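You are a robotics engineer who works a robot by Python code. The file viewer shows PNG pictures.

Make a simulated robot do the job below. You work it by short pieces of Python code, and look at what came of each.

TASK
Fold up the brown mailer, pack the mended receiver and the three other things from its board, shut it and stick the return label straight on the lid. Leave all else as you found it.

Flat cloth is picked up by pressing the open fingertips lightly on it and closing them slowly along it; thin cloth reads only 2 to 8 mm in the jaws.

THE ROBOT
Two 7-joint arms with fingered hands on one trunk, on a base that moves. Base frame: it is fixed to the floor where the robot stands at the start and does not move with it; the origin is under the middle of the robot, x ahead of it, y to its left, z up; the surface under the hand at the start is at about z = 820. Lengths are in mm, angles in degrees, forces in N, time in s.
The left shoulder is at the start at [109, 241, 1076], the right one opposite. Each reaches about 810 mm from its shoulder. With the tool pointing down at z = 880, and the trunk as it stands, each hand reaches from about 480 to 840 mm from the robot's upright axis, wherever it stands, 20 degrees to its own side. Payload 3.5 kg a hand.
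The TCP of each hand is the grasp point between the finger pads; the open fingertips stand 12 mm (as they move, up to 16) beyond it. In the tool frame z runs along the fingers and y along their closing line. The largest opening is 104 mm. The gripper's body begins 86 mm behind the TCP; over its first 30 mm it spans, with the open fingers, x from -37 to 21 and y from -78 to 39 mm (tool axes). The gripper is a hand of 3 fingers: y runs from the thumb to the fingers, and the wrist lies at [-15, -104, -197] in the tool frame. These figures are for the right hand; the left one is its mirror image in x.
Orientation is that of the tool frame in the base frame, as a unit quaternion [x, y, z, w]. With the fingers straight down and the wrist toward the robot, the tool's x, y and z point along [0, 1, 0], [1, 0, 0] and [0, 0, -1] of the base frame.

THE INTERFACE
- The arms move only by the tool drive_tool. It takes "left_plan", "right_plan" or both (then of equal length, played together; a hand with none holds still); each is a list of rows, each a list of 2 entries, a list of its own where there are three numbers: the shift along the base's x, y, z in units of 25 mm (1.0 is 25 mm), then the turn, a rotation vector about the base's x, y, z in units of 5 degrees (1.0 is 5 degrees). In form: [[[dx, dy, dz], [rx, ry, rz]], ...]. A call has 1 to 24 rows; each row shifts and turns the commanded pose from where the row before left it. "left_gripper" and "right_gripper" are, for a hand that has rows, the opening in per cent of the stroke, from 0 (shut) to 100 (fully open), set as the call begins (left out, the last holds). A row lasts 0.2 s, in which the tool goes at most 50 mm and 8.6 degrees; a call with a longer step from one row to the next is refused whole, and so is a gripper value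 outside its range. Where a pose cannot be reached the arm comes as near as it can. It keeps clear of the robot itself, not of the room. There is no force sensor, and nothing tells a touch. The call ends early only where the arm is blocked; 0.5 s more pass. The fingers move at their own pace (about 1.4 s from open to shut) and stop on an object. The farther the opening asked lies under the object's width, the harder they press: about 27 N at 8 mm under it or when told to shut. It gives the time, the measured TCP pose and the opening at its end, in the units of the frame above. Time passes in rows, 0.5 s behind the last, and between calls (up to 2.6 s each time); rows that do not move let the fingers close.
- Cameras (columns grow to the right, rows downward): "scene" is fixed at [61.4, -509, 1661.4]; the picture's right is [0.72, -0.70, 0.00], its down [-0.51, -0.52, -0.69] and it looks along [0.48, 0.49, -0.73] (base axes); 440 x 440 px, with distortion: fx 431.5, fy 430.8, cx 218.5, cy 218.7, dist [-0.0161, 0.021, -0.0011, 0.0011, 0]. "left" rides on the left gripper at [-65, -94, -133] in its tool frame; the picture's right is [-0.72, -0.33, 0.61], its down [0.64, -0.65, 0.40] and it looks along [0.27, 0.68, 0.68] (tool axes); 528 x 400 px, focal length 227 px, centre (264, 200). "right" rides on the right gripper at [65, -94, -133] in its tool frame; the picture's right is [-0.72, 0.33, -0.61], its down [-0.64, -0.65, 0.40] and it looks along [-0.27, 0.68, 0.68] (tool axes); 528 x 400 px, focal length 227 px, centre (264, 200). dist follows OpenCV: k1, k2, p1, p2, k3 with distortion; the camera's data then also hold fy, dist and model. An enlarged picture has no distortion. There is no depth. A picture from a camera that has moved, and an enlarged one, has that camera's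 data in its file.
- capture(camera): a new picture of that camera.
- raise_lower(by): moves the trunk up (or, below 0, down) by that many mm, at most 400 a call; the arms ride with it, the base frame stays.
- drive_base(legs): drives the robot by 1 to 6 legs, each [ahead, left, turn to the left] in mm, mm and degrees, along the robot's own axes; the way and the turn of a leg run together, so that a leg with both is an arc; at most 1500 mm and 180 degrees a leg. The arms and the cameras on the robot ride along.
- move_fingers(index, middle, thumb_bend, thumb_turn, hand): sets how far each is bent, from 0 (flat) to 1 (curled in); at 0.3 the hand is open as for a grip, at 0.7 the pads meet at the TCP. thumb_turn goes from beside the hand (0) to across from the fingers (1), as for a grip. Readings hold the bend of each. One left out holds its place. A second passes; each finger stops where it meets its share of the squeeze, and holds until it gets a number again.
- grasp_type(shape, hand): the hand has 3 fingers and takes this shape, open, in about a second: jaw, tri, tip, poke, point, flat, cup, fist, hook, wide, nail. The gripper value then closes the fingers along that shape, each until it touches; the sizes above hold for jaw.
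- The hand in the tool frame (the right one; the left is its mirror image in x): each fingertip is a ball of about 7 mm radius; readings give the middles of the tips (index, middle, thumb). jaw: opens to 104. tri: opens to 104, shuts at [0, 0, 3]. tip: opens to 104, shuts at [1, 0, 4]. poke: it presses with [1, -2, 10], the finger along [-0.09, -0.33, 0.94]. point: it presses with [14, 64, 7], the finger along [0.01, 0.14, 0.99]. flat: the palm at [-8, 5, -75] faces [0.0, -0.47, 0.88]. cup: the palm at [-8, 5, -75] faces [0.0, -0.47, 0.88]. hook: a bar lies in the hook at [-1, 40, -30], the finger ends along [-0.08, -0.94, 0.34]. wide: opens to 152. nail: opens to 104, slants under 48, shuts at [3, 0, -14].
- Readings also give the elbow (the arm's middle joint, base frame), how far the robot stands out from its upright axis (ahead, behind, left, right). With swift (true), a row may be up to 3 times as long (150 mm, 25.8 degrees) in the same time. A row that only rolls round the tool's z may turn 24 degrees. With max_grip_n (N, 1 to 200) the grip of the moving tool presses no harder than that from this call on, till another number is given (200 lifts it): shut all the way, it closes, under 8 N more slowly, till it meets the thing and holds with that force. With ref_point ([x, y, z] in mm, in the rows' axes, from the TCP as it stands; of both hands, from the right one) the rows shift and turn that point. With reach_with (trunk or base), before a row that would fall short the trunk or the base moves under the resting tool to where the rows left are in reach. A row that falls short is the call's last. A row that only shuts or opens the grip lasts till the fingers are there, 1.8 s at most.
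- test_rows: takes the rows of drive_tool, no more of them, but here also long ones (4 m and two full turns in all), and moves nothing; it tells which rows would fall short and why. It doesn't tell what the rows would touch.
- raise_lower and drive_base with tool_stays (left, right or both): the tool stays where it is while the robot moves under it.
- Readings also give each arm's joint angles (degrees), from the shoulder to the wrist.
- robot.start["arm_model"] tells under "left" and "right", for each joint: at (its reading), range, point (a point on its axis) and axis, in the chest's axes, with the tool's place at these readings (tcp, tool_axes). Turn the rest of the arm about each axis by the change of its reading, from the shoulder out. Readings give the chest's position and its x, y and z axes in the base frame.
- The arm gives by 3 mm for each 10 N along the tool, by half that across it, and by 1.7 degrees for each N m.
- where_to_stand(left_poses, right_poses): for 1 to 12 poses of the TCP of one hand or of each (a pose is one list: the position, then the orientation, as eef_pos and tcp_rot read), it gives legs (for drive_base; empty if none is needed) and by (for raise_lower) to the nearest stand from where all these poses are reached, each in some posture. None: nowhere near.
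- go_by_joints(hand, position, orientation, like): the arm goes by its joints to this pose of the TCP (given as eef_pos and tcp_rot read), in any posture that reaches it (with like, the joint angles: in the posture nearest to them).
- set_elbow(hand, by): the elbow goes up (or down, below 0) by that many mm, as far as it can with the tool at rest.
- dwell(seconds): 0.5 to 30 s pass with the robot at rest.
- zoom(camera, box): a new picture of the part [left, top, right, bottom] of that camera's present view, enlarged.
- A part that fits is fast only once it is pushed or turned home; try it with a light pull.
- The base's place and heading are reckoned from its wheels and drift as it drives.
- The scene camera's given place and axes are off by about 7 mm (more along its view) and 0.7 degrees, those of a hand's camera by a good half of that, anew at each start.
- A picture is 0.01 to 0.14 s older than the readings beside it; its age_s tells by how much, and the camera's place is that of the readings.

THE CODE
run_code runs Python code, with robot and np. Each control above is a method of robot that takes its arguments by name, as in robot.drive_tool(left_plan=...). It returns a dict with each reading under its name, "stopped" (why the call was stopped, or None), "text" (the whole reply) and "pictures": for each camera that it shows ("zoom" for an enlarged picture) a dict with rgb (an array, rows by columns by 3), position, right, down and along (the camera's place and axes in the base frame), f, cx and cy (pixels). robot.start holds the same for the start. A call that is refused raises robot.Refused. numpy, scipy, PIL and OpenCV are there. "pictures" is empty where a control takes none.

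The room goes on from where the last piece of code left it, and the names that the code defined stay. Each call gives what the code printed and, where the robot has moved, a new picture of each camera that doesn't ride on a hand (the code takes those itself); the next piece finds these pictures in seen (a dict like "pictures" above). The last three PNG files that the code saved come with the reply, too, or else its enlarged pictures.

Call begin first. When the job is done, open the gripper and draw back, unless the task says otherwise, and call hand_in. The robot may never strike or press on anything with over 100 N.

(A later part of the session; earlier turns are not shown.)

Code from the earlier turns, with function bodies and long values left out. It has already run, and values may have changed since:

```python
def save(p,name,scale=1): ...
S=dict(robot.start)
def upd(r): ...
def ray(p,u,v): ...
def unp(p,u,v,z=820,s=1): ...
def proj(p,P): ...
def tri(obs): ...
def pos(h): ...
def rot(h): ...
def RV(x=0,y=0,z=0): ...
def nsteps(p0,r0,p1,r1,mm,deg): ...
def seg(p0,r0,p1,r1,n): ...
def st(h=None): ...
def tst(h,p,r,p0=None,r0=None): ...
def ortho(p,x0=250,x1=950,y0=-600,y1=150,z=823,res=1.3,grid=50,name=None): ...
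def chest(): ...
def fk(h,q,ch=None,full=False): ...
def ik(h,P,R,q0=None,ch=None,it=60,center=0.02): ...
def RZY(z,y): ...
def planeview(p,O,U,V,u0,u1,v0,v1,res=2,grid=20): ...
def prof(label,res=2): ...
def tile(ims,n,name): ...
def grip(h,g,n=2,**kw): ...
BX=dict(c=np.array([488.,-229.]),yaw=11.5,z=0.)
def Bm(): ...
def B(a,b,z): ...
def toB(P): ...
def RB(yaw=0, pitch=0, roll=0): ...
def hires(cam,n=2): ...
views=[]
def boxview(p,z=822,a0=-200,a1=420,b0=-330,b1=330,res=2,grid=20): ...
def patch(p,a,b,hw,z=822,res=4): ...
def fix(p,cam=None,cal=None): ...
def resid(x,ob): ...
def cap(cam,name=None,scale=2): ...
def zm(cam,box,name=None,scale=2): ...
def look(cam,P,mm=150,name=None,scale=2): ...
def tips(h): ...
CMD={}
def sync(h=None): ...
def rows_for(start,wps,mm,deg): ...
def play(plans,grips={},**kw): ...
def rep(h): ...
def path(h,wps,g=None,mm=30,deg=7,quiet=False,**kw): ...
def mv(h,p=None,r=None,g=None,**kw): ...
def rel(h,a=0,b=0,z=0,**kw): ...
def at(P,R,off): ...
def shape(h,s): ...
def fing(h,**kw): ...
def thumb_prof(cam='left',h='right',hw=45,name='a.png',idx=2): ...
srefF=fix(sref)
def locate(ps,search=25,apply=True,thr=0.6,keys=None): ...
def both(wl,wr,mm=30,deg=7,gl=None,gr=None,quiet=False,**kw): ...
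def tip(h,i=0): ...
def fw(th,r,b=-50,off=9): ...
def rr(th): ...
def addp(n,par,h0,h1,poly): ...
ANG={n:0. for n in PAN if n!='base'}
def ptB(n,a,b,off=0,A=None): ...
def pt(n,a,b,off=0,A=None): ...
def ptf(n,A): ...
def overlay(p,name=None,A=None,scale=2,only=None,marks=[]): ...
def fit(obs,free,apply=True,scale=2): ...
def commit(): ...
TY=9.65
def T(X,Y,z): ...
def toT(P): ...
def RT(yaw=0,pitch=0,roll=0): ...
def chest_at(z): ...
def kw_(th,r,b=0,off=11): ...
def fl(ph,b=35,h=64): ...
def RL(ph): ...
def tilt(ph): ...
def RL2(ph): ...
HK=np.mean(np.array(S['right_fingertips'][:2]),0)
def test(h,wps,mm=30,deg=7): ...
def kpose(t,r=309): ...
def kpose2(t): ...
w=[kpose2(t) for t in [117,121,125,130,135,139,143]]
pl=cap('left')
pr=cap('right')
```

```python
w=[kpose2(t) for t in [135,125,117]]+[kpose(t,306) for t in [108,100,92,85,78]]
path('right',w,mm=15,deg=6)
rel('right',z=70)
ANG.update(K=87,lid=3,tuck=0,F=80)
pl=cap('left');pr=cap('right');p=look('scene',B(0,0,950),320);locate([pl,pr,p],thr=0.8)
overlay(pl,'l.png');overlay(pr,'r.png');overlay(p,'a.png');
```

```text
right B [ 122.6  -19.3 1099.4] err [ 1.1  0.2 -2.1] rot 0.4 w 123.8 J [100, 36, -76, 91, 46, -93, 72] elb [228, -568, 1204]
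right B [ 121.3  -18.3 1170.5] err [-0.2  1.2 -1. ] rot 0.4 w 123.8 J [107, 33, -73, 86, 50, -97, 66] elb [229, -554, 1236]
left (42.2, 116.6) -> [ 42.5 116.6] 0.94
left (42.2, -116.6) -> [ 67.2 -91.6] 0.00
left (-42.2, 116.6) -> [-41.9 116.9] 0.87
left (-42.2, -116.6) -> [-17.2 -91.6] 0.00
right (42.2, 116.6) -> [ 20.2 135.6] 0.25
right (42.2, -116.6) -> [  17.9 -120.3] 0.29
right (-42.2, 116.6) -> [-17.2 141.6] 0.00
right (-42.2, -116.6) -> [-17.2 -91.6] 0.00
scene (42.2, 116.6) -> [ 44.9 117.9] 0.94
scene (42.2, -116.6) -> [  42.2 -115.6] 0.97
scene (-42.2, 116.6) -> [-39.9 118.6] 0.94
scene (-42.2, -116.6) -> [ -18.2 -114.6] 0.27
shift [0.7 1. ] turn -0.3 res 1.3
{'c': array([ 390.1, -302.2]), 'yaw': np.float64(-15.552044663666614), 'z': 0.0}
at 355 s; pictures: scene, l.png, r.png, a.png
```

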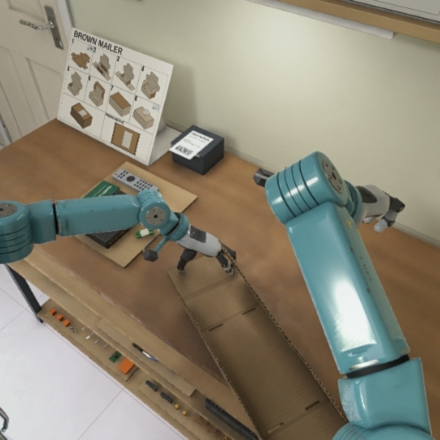

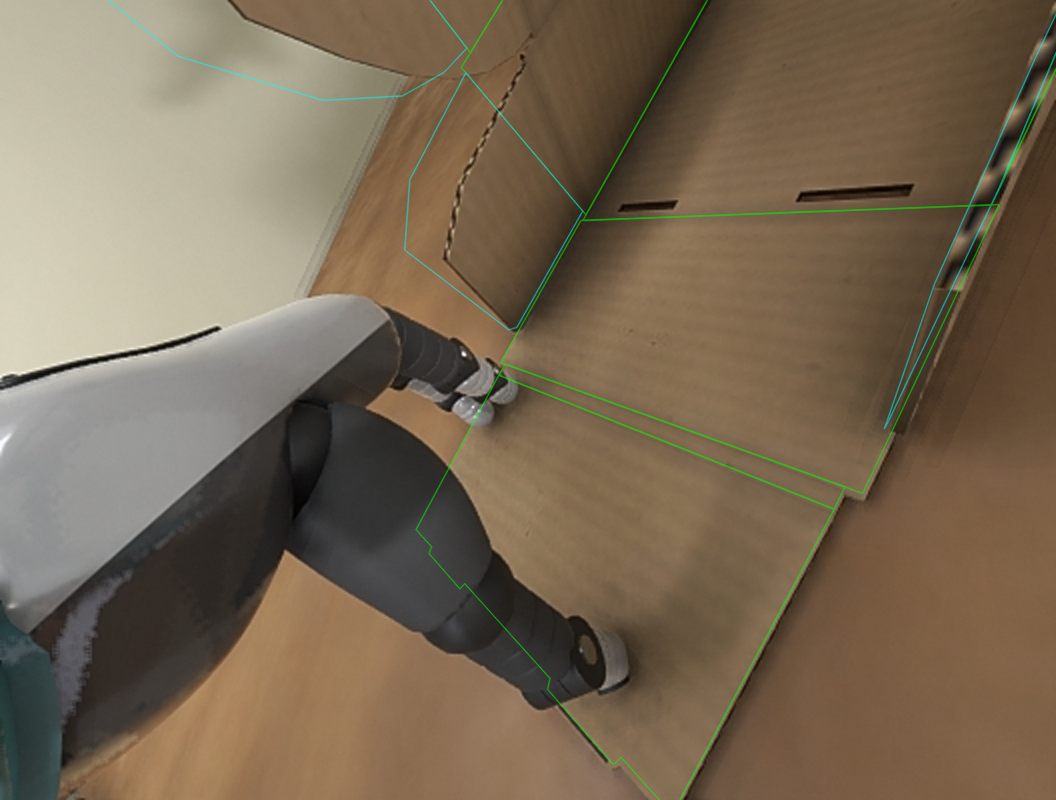

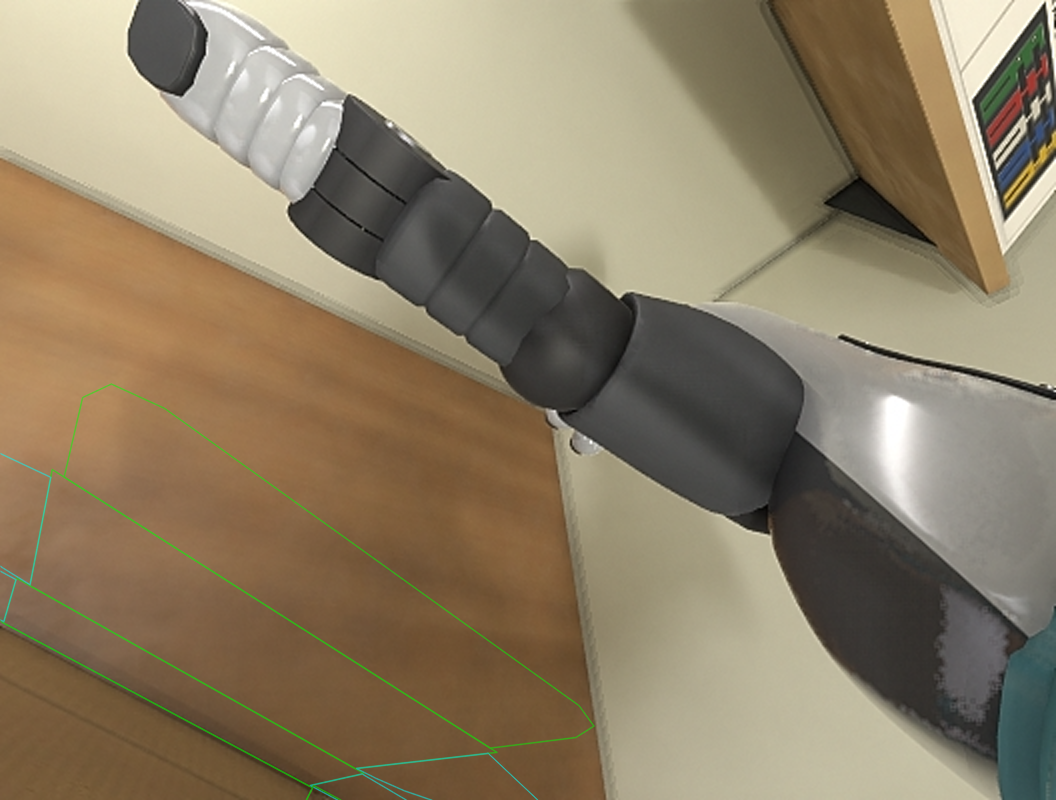

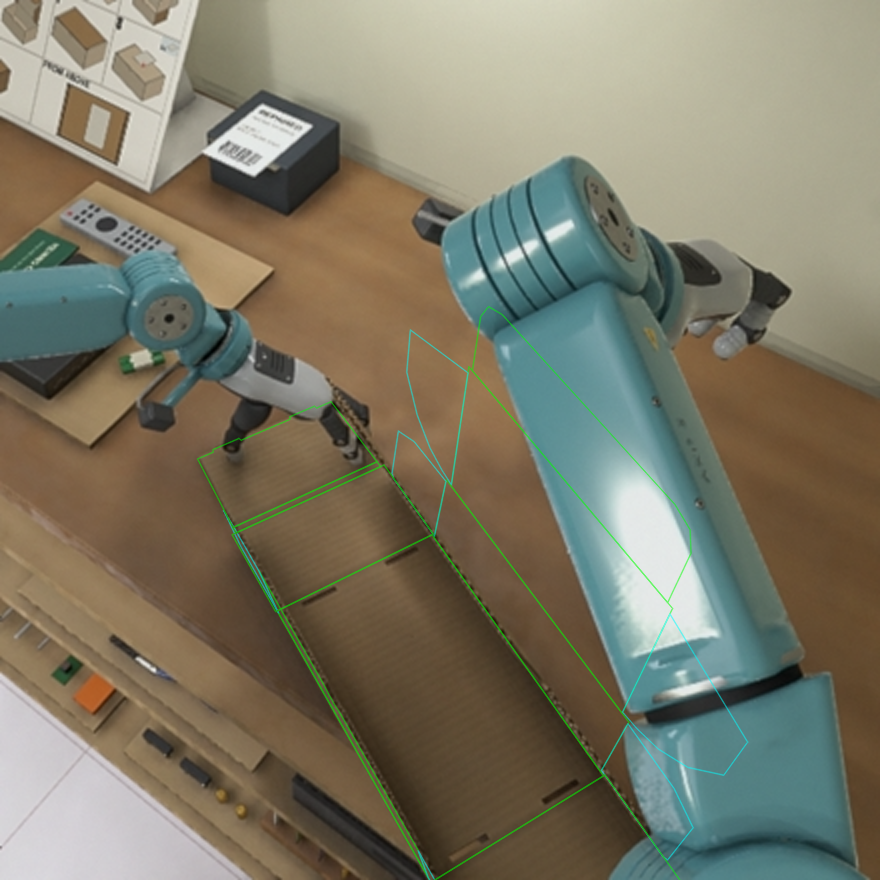

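```python
ANG.update(K=110,lid=3)
fit([(pl,'eKL',149.5,194.5,446,260),(pl,'K',167.5,119.5,523,57),(pl,'dL',235,190.5,245,18),(pl,'eFL',-149,194.5,940,289)],['K','lid','F'])
print(ptB('tuck',402,0))
shape('right','point')
mv('right',B(-20,-40,1200),RB(15,15));mv('right',B(-170,-40,1170),RB(20,25))
pr=cap('right');overlay(pr,'r.png');overlay(look('scene',B(0,0,950),320),'a.png');print(S['right_fingertips'])
```

```text
{'K': 111.0, 'lid': 0.3, 'F': 79.4} res [0.5 1.3 0.5 0.6]
[ -38.     0.  1124.6]
right B [ -19.2  -38.2 1198.3] err [ 0.8  1.8 -1.7] rot 0.6 w 0.0 J [114, 44, -71, 122, 62, -104, 78] elb [197, -606, 1260]
STOPPED None | ['right hand out of reach, approached as far as the arm can: row 5 (row 5: joint 4 at its end (1 is at the shoulder); short by 24.0 mm and 2.0 degrees)']
Traceback (most recent call last):
  File "code64", line 6, in <module>
    mv('right',B(-20,-40,1200),RB(15,15));mv('right',B(-170,-40,1170),RB(20,25))
                                          ~~^^^^^^^^^^^^^^^^^^^^^^^^^^^^^^^^^^^^
  File "code19", line 35, in mv
    return path(h,[(CMD[h][0] if p is None else p,CMD[h][1] if r is None else r)],g,**kw)
  File "code19", line 31, in path
    res=play({h:rows_for(CMD[h],wps,mm,deg)},{h:g},**kw)
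  File "code19", line 21, in play
    raise RuntimeError('stopped')
RuntimeError: stopped
at 362 s; pictures: scene
```

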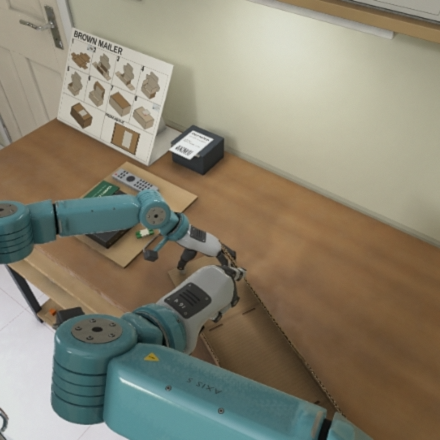

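```python
print(toB(pos('right')),S['right_fingertips'])
IX=tip('right',0);R=RB(55,0)
def kin(t,r=305,b=0): return at(kw_(t,r,b=b,off=-8),R,IX)
w=[at(B(-70,0,1175),R,IX),kin(117)]+[kin(t) for t in [110,105,100,95,90,86]]
if test('right',w):
    path('right',w[:2],mm=15);overlay(cap('right'),'r.png');path('right',w[2:],mm=10)
    ANG.update(K=87,lid=-1);overlay(cap('left'),'l.png')
    path('right',[kin(t) for t in [92,100,105]],mm=8)
    pl=cap('left');overlay(pl,'a.png')
```

```text
[-120.8  -38.9 1178.8] [[13.1, 59.3, 2.9], [-9.8, -6.9, -57.7], [17.0, 30.6, -27.5]]
every row is in reach
right B [ -90.8  -55.7 1094.3] err [-0.9  0.4 -0.2] rot 0.2 w 0.0 J [116, 60, -87, 131, 84, -71, 44] elb [147, -676, 1243]
right B [  68.1  -55.5 1131. ] err [-0.9  0.5 -0.2] rot 0.3 w 0.0 J [114, 51, -86, 92, 93, -70, 12] elb [180, -640, 1250]
right B [ -32.1  -55.9 1118.3] err [-1.1  0.2 -0.6] rot 0.3 w 0.0 J [117, 58, -87, 117, 89, -71, 31] elb [154, -665, 1245]
at 376 s; pictures: scene, r.png, l.png, a.png
```

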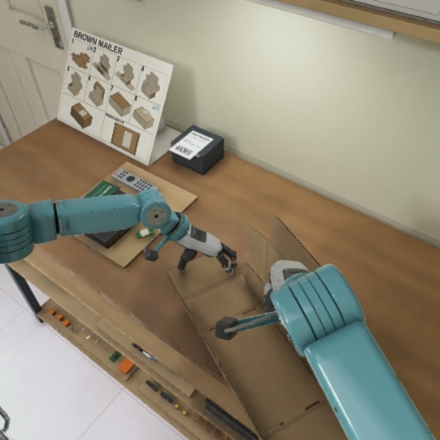

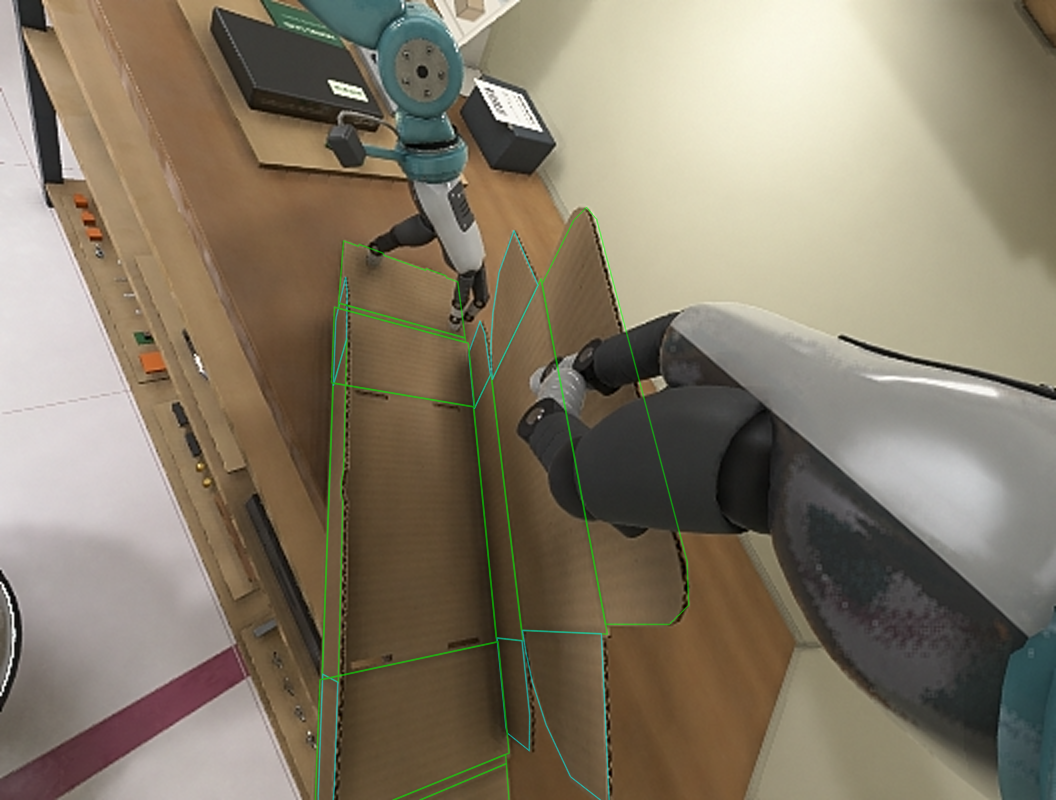

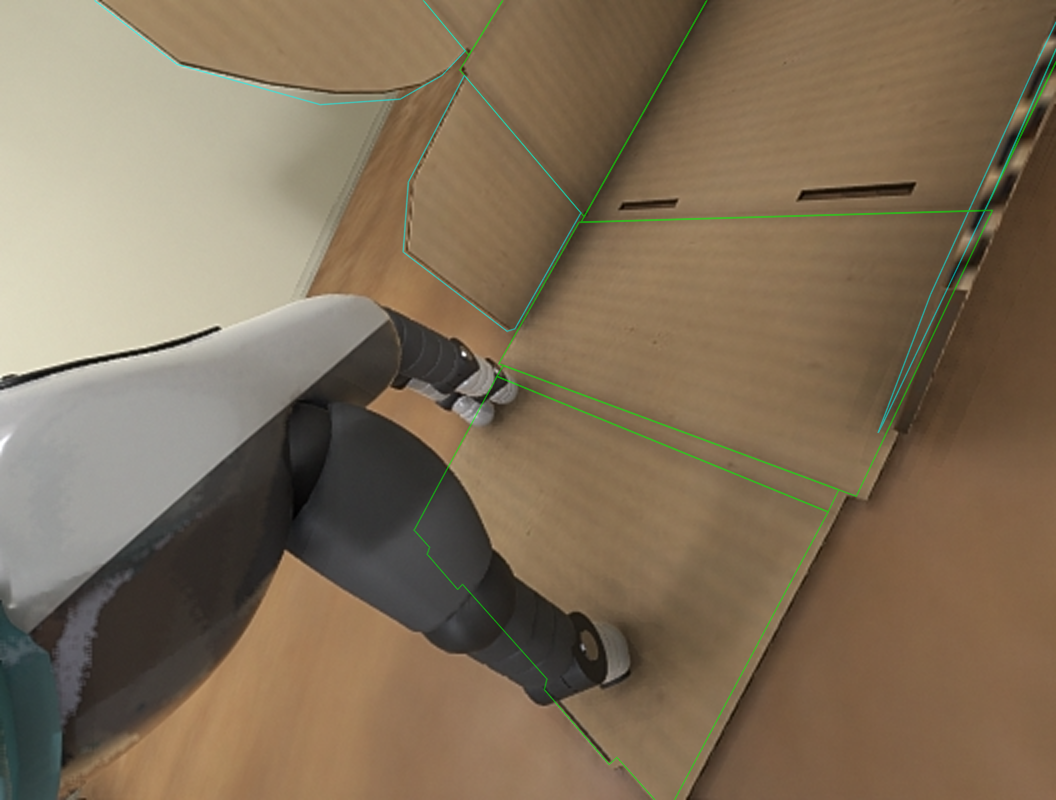

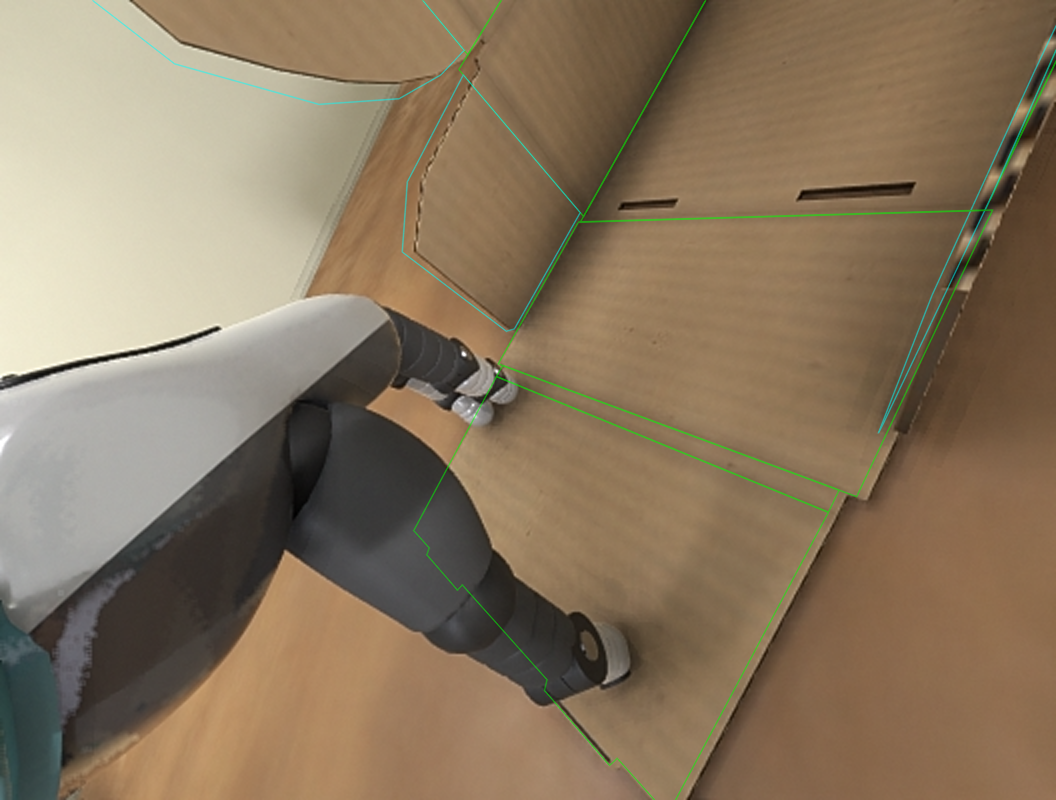

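```python
locate([pl],thr=0.8,apply=False)
fit([(pl,'eKL',149.5,194.5,414,251),(pl,'K',167.5,119.5,477,58),(pl,'dL',235,190.5,182,42),(pl,'oL',-80.5,210.5,866,499),(pl,'oL',80.5,210.5,502,362)],['K','lid','da','db'],apply=False)
path('right',[kin(t) for t in [92,86,83,80]],mm=10);path('right',[kin(t) for t in [86,92,100]],mm=8)
ANG.update(K=88,lid=-1)
pl=cap('left');overlay(pl,'l.png');pr=cap('right');overlay(pr,'r.png');
```

```text
left (42.2, 116.6) -> [ 40.5 113.6] 0.93
left (42.2, -116.6) -> [ 67.2 -91.6] 0.00
left (-42.2, 116.6) -> [-44.2 113.6] 0.89
left (-42.2, -116.6) -> [-17.2 -91.6] 0.00
shift [-1.8 -3. ] turn 0.0 res 0.2
{'K': 94.3, 'lid': -3.5, 'da': -2.1, 'db': -0.9} res [0.3 0.1 0.9 0.7 0.6]
right B [  99.4  -55.1 1127.5] err [-1.4  1.  -0.7] rot 0.4 w 0.0 J [113, 48, -86, 82, 95, -69, 5] elb [190, -626, 1245]
right B [  -5.7  -55.4 1125.1] err [-0.6  0.7 -0.3] rot 0.2 w 0.0 J [118, 57, -88, 111, 91, -70, 26] elb [159, -663, 1256]
at 385 s; pictures: scene, l.png, r.png
```

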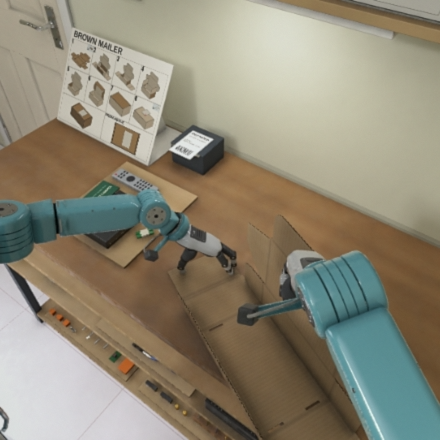

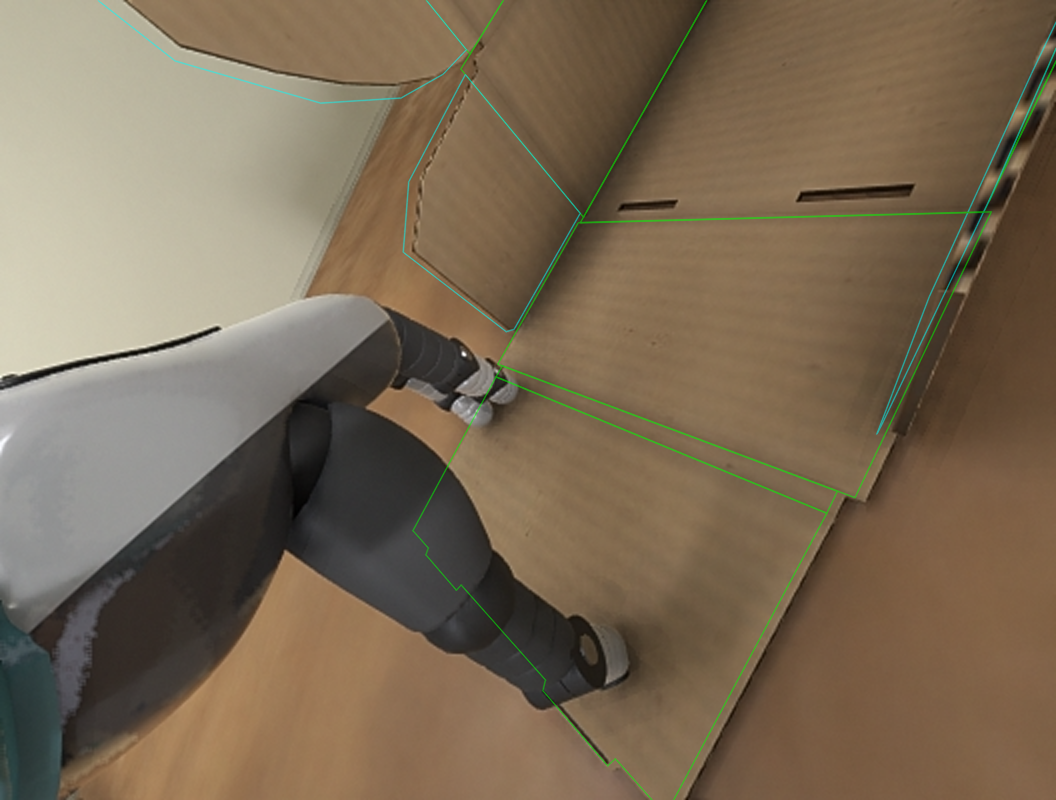

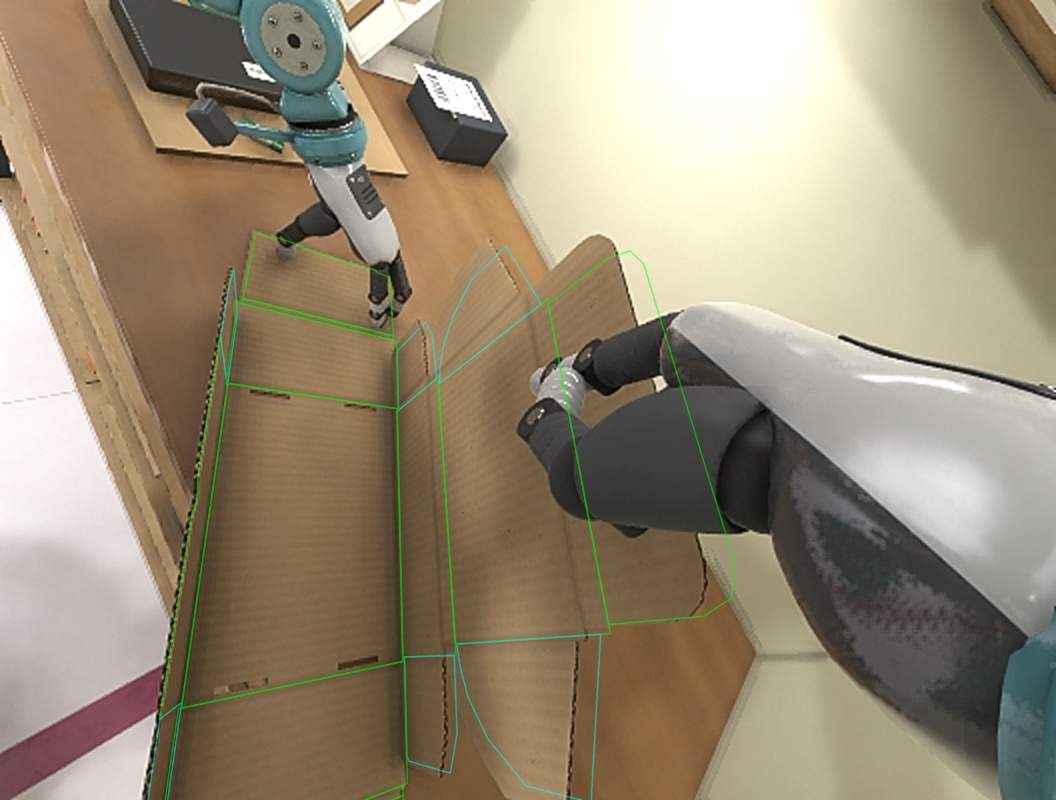

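```python
def kback(tmin):
    w=[kin(t) for t in list(np.arange(92,tmin,-5))+[tmin]]
    if not test('right',w): return
    path('right',w,mm=14);overlay(cap('left'),'a.png',A={**ANG,'K':tmin+3,'lid':-5});path('right',w[::-1][1:]+[kin(100)],mm=12)
kback(65)
ANG.update(K=90,lid=-3)
pl=cap('left');overlay(pl,'l.png');pr=cap('right');overlay(pr,'r.png');
```

```text
every row is in reach
right B [ 175.8  -55.2 1106.7] err [-1.6  0.9  0.5] rot 0.2 w 0.0 J [108, 38, -84, 55, 98, -69, -13] elb [221, -576, 1234]
right B [  -5.8  -55.5 1124.6] err [-0.7  0.6 -0.8] rot 0.2 w 0.0 J [116, 57, -86, 111, 90, -70, 26] elb [158, -664, 1250]
at 396 s; pictures: scene, a.png, l.png, r.png
```

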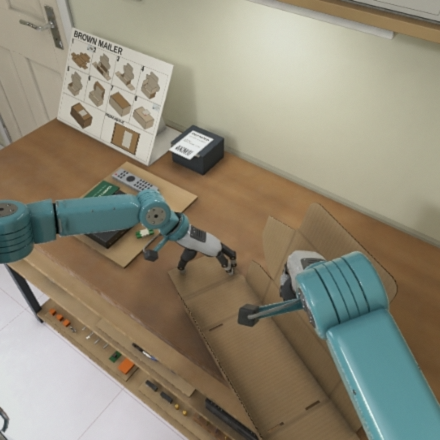

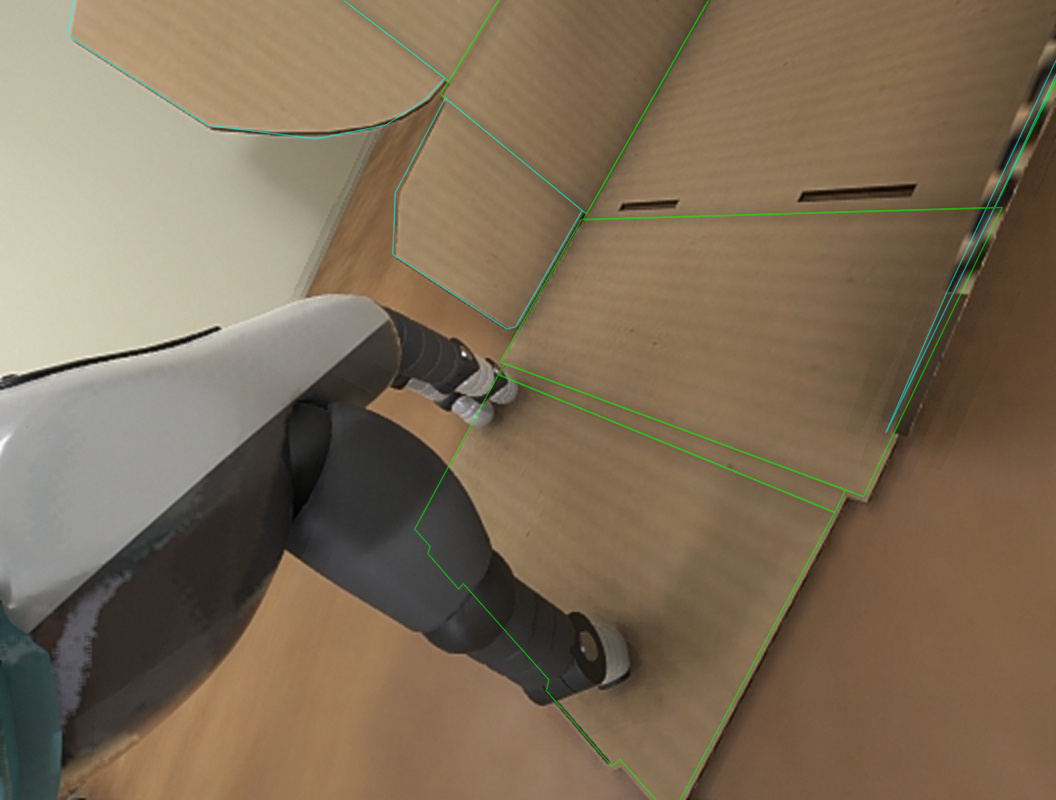

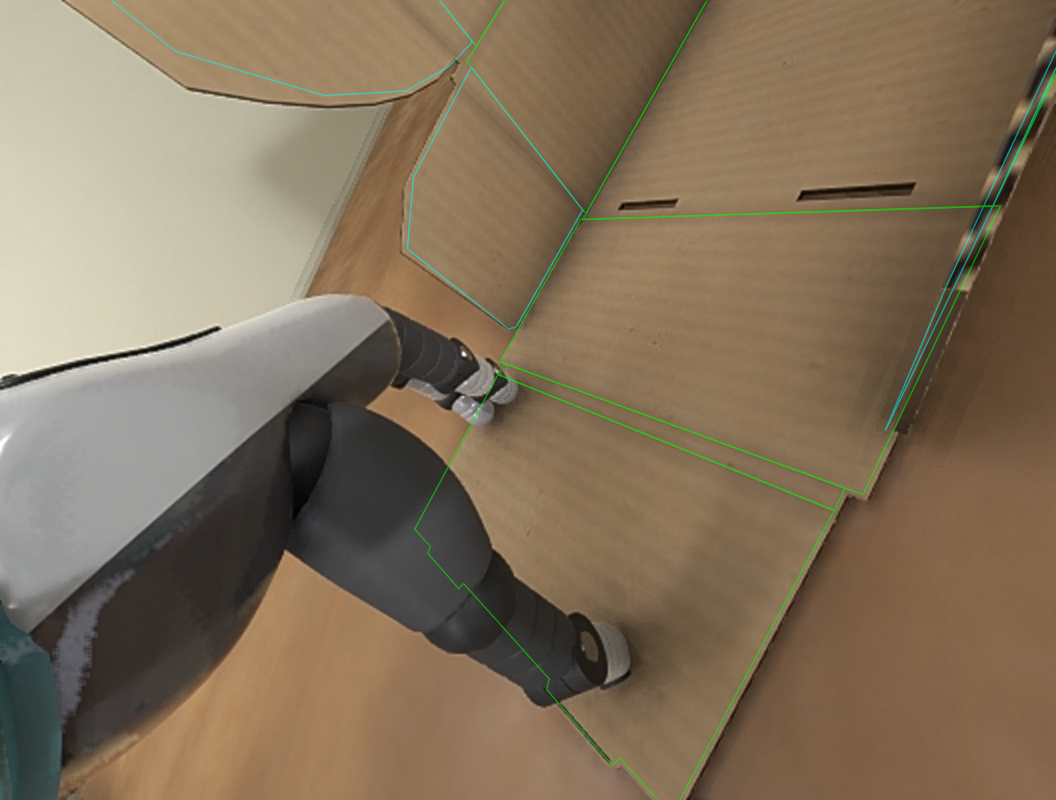

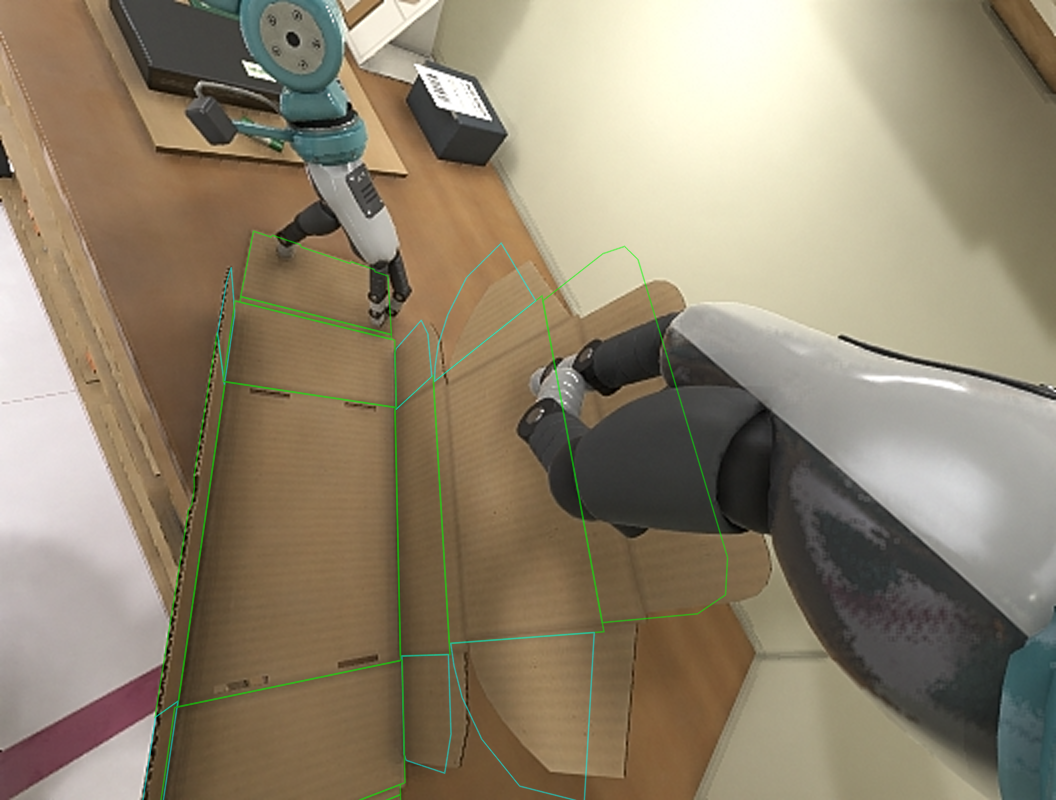

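```python
fit([(pl,'eKL',149.5,194.5,401,252),(pl,'K',167.5,119.5,452,78),(pl,'dL',235,190.5,188,88),(pl,'oL',-80.5,210.5,866,499),(pl,'oL',80.5,210.5,502,362),(pr,'dR',287.5,-190.5,625,776),(pr,'dL',287.5,190.5,530,261),(pr,'lid',322,112,580,315),(pr,'base',79,-121,402,660),(pr,'base',79,121,396,408),(pr,'eFL',-149,194.5,229,268)],['K','lid','F','da','db','rz']);commit()
path('right',[(B(-70,-70,1080),RB(50,0))])
shape('right','jaw');grip('right',50)
w=[(B(-90,-50,980),RB(0,0)),(B(-91,-45,888),RB(0,5))]
if test('right',w): path('right',w,mm=20)
overlay(cap('right'),'r.png');
```

```text
{'K': 78.7, 'lid': -1.9, 'F': 79.0, 'da': 0.1, 'db': -0.6, 'rz': 0.2} res [2.2 1.7 2.2 1.8 0.9 0.9 1.2 1.2 2.3 2.1 0.3]
{'c': array([ 390. , -302.9]), 'yaw': np.float64(-15.342044360450302), 'z': 0.0} T [ 394.4 -164.5] -24.9920443604503
right B [ -71.2  -70.9 1080.2] err [-1.2 -0.9  0.2] rot 0.2 w 0.0 J [114, 63, -89, 131, 80, -70, 46] elb [137, -686, 1235]
every row is in reach
right B [-91.6 -44.4 888.6] err [-0.6  0.6  0.6] rot 0.3 w 51.7 J [94, 35, -111, 131, 36, -99, 125] elb [228, -567, 1157]
at 405 s; pictures: scene, r.png
```

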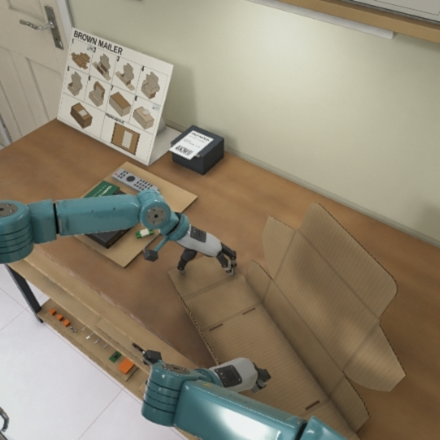

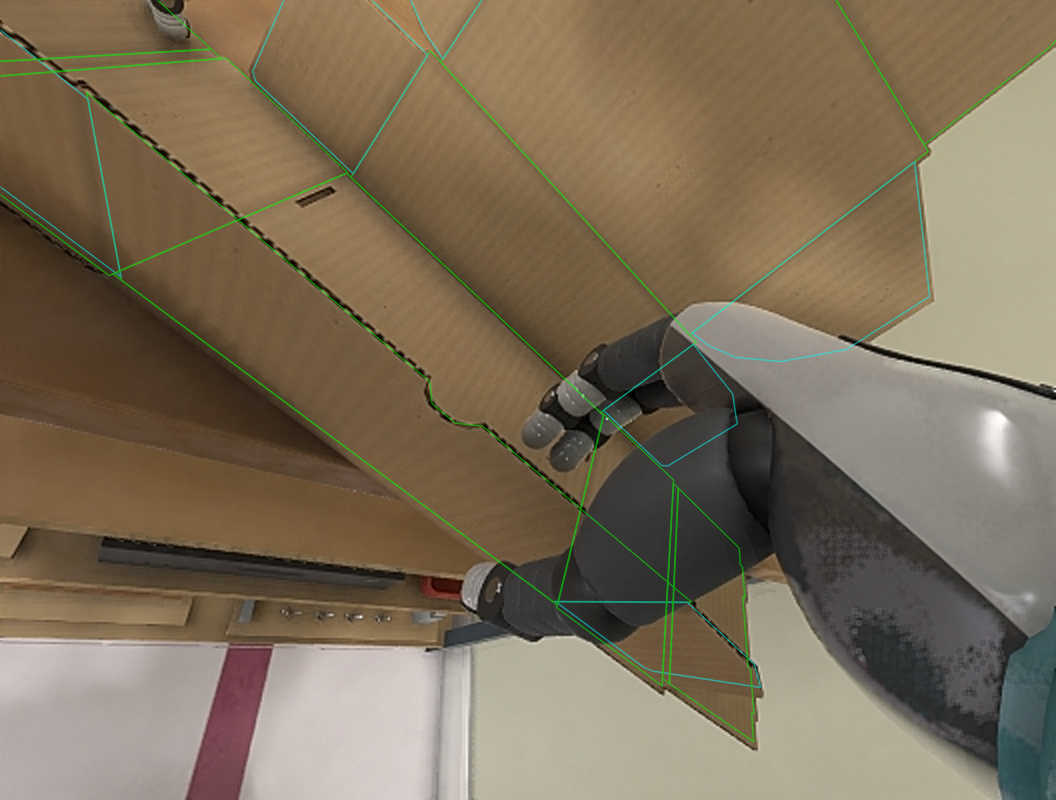

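```python
print('board',toT(unp(srefF,*proj(srefF,unp(fix(views[2]),380,807,828)),828)),toT(unp(fix(views[2]),588,602,828)))
grip('right',0,max_grip_n=27)
path('left',[(CMD['left'][0]+[0,0,60],CMD['left'][1]),(T(420,260,1000),RT(-50))])
Pb=toB(CMD['right'][0])
old=dict(BX);BX.update(c=T(385,-105,0)[:2],yaw=TY)
mv('right',B(*Pb),RB(0,5),mm=4,deg=1.5)
p=look('scene',B(0,0,900),320);pl=cap('left');pr=cap('right');locate([p,pl,pr],thr=0.8)
overlay(p,'a.png');overlay(pl,'l.png');
```

```text
board [406.4 229.2 828. ] [689.5 239.6 828. ]
left B [-155.6  394.4 1000.4] err [ 0.6 -1.2  0.4] rot 0.4 w 98.4 J [90, 59, -78, 94, 97, -60, -18] elb [9, 286, 1168]
right B [-90.7 -43.8 887.5] err [ 0.3  1.2 -0.5] rot 0.2 w 0.2 J [98, 42, -117, 135, 28, -80, 107] elb [211, -597, 1174]
scene (42.2, 116.6) -> [22.9 91.6] 0.19
scene (42.2, -116.6) -> [  26.5 -114.6] 0.21
scene (-42.2, 116.6) -> [-32.5 122.3] 0.17
scene (-42.2, -116.6) -> [ -52.5 -129.6] 0.34
left (42.2, 116.6) -> [ 31.5 114.9] 0.17
left (42.2, -116.6) -> [ 51.9 -93.9] 0.11
left (-42.2, 116.6) -> [-31.5 131.3] 0.15
left (-42.2, -116.6) -> [ -65.2 -141.3] 0.14
right (42.2, 116.6) -> [ 64.9 110.3] 0.21
right (42.2, -116.6) -> [  58.9 -120.9] 0.21
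right (-42.2, 116.6) -> [-36.9 114.9] 0.22
right (-42.2, -116.6) -> [ -30.9 -115.6] 0.18
too few
at 417 s; pictures: scene, a.png, l.png
```

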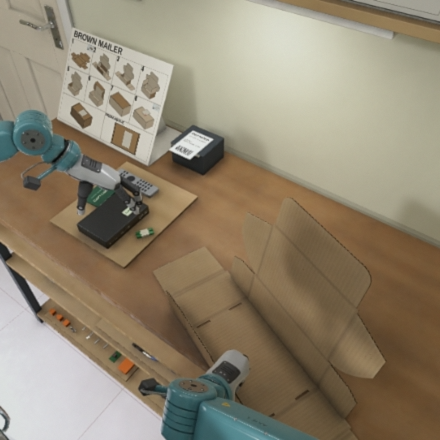

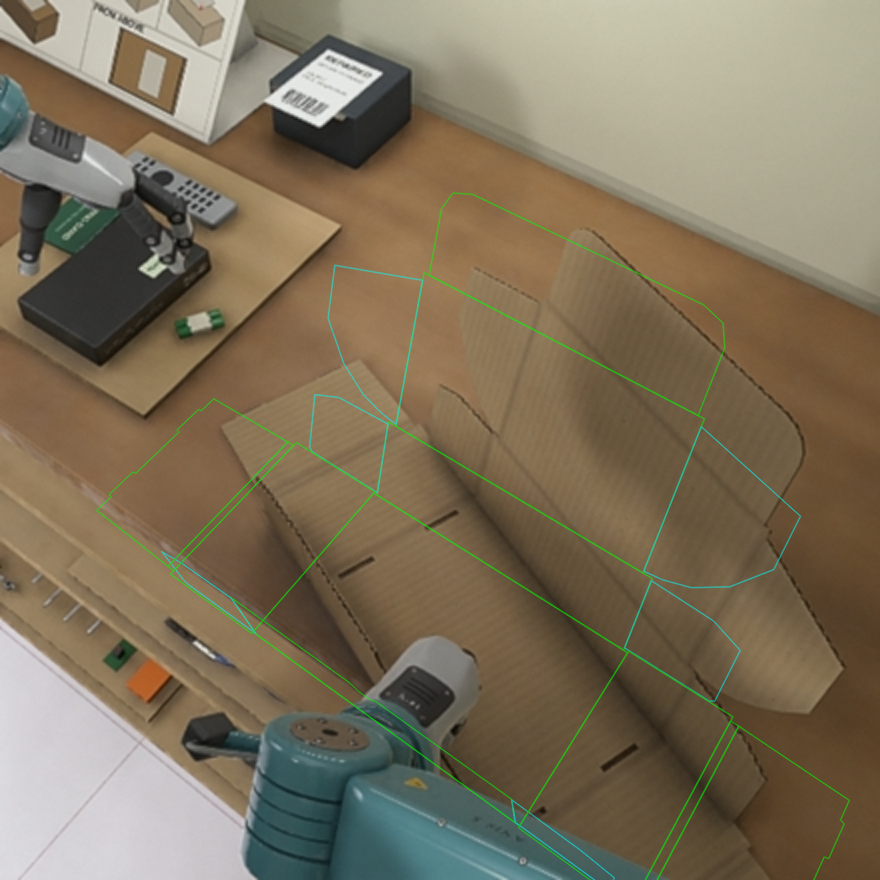

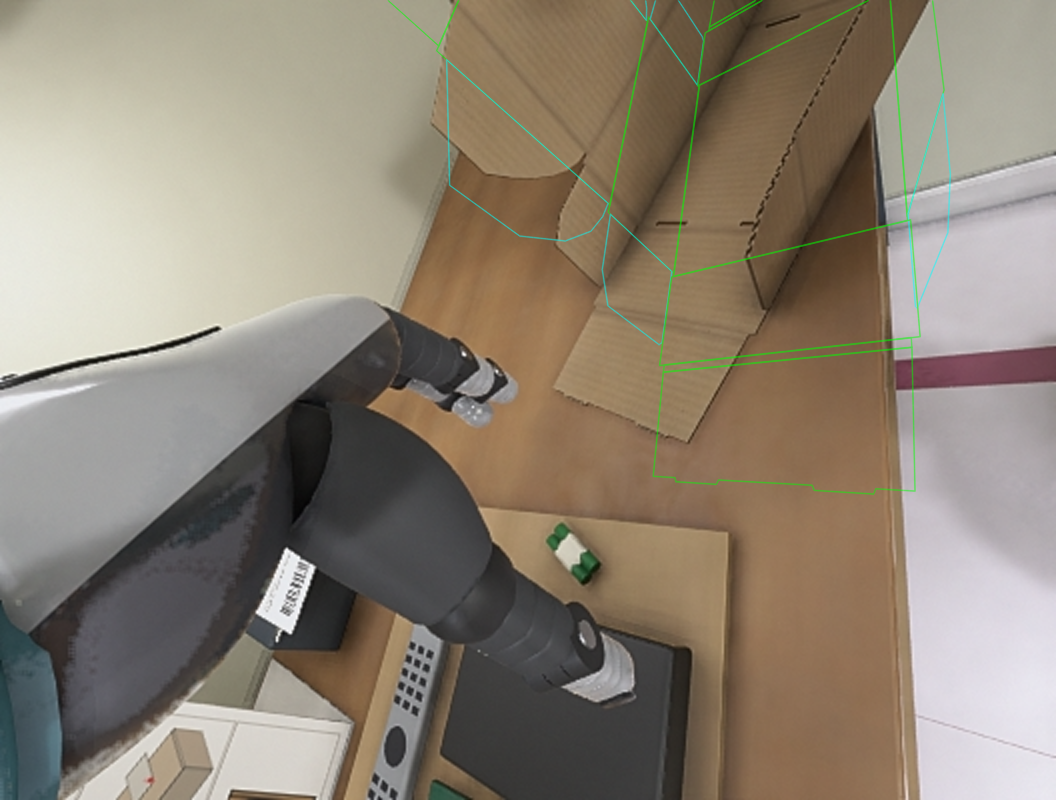

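```python
ANG.update(rz=-20,da=10,db=-30)
fit([(p,'iL',73.5,303,359,361),(p,'iL',-73.5,303,223,427),(pl,'iL',73.5,303,554,388),(pl,'iL',-73.5,303,689,442),(p,'dR',287.5,-190.5,843,666),(p,'dL',287.5,190.5,475,267),(pl,'eFL',-149,194.5,749,257),(pl,'eKL',149.5,194.5,557,240),(p,'base',42.2,-116.6,619,758),(p,'base',42.2,116.6,441,520)],['da','db','rz','K','F']);commit()
shape('left','poke');upd(robot.dwell(seconds=1));IL=tip('left',0)
piv=pos('right').copy();piv[2]=0
P0=B(90,265,827.5)
def arcp(d): return piv+RV(z=d).apply(P0-piv)
R=RT(-15)
w=[at(P0+[0,0,90],R,IL),at(P0,R,IL)]+[at(arcp(d),R,IL) for d in np.linspace(0,TY-BX['yaw']+1.5,7)[1:]]
if test('left',w):
    path('left',w[:1]);path('left',w[1:2],mm=12);path('left',w[2:],mm=6)
    d=TY-BX['yaw'];BX['c']=(piv+RV(z=d).apply(B(0,0,0)-piv))[:2];BX['yaw']=TY
    p=look('scene',B(0,0,900),320);pl=cap('left');pr=cap('right');locate([p,pl],thr=0.8)
    overlay(p,'a.png');overlay(pl,'l.png');
```

```text
{'da': 6.7, 'db': -33.2, 'rz': -21.9, 'K': 81.5, 'F': 81.4} res [0.7 3.6 2.6 2.2 1.9 1.6 0.5 4.4 1.  1.8]
{'c': array([ 382.9, -277.4]), 'yaw': np.float64(-12.210011473374783), 'z': 0.0} T [ 391.7 -138.2] -21.860011473374783
every row is in reach
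left B [ 88.7 268.6 919.6] err [-1.3  0.5 -0.6] rot 0.4 w 0.0 J [89, 10, -85, 45, 66, -52, 27] elb [163, 88, 1140]
left B [ 90.9 267.6 830.8] err [ 0.8 -0.5  0.6] rot 0.3 w 0.0 J [81, 2, -86, 29, 67, -40, 20] elb [159, 49, 1097]
left B [-47.  312.5 830.8] err [ 0.8 -0.   0.6] rot 0.3 w 0.0 J [78, 39, -91, 88, 46, -49, 51] elb [80, 219, 1100]
scene (42.2, 116.6) -> [ 43.9 112.3] 0.93
scene (42.2, -116.6) -> [  36.5 -120.9] 0.96
scene (-42.2, 116.6) -> [-40.5 114.6] 0.80
scene (-42.2, -116.6) -> [ -47.2 -118.6] 0.72
left (42.2, 116.6) -> [ 43.5 111.3] 0.51
left (42.2, -116.6) -> [ 67.2 -91.6] 0.00
left (-42.2, 116.6) -> [-53.5 141.3] 0.35
left (-42.2, -116.6) -> [-17.2 -91.6] 0.00
shift [-2.  -3.1] turn -1.8 res 0.2
{'c': array([ 364.7, -247.6]), 'yaw': np.float64(7.872953777625563), 'z': 0.0}
at 431 s; pictures: scene, a.png, l.png
```

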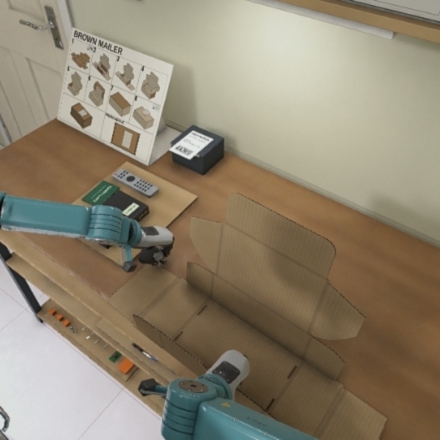

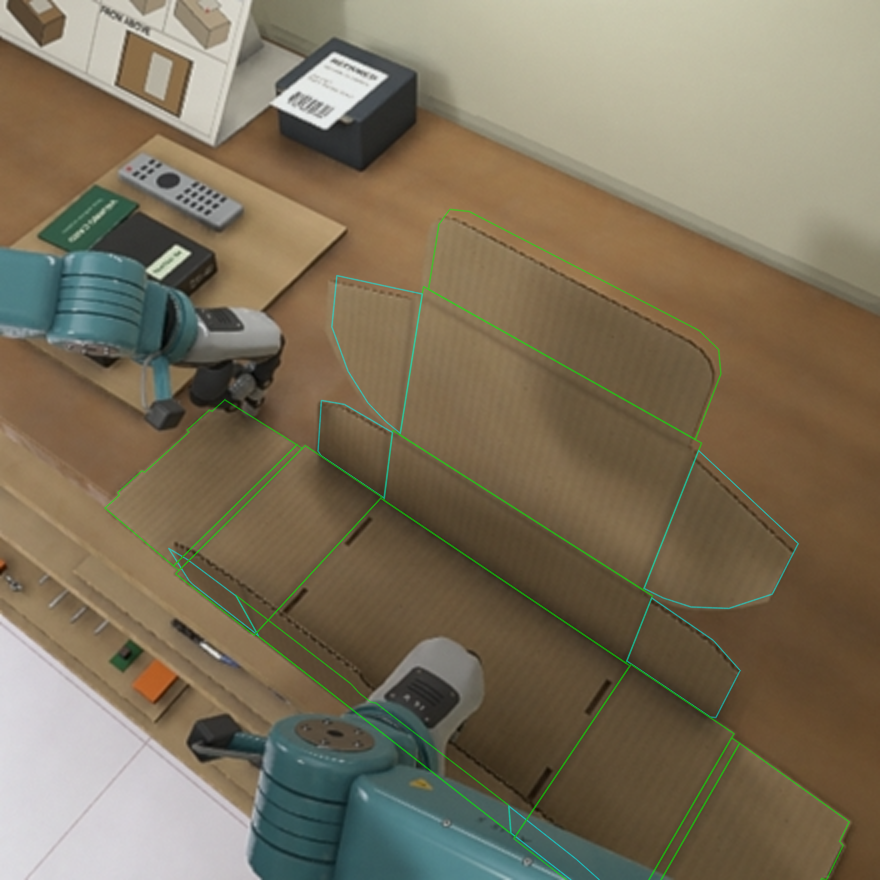

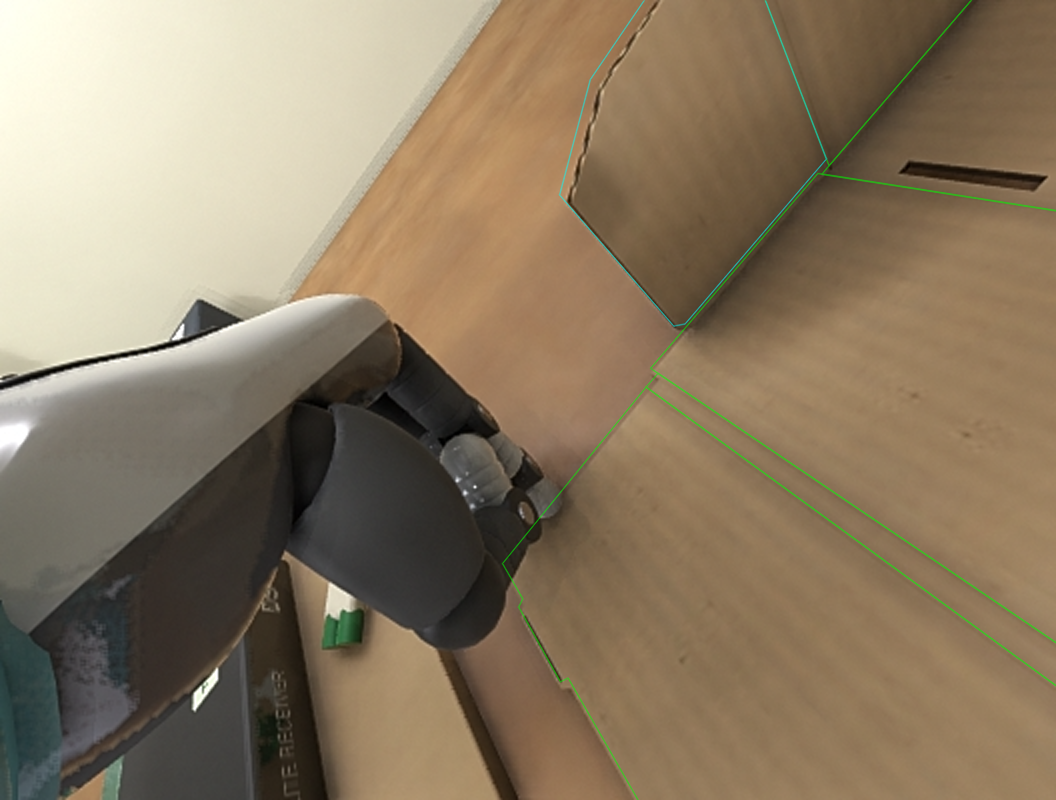

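```python
grip('right',50);rel('right',z=110,quiet=True)
rel('left',a=10,z=40,quiet=True);mv('left',B(-20,300,1000),RB(-60,10))
r=upd(robot.drive_base(legs=[[58,0,0]]));sync();print(S['robot x, y, heading'],toB(pos('left')),toB(pos('right')))
shape('left','point');grip('right',100)
p=look('scene',B(0,0,900),320);pl=cap('left');pr=cap('right');locate([p,pl,pr],thr=0.8)
overlay(p,'a.png');overlay(pl,'l.png');overlay(pr,'r.png');print(S['left_fingertips'])
```

```text
left B [-19.7 298.5 998.5] err [ 0.3 -1.5 -1.5] rot 0.5 w 0.0 J [91, 64, -84, 108, 104, -46, -24] elb [-15, 299, 1173]
[-105.7, -220.0, 9.1] [ 37.5 298.4 998.7] [-25.2 -45.4 997.5]
scene (42.2, 116.6) -> [ 67.2 124.9] 0.26
scene (42.2, -116.6) -> [ 63.9 -95.3] 0.14
scene (-42.2, 116.6) -> [-43.2 116.6] 0.66
scene (-42.2, -116.6) -> [ -58.2 -116.6] 0.34
left (42.2, 116.6) -> [ 39.5 116.6] 0.93
left (42.2, -116.6) -> [  40.2 -116.6] 0.91
left (-42.2, 116.6) -> [-45.2 115.9] 0.88
left (-42.2, -116.6) -> [ -44.5 -117.3] 0.94
right (42.2, 116.6) -> [ 40.2 118.9] 0.96
right (42.2, -116.6) -> [  40.9 -116.3] 0.92
right (-42.2, 116.6) -> [-44.9 118.3] 0.55
right (-42.2, -116.6) -> [ -39.2 -116.6] 0.66
shift [-2.2  0.2] turn 0.2 res 2.0
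{'c': array([ 362.4, -247.8]), 'yaw': np.float64(8.113250403694888), 'z': 0.0}
[[-13.0, 62.6, 0.0], [9.7, -6.7, -58.3], [-17.8, 31.1, -26.6]]
at 445 s; pictures: scene, a.png, l.png, r.png
```

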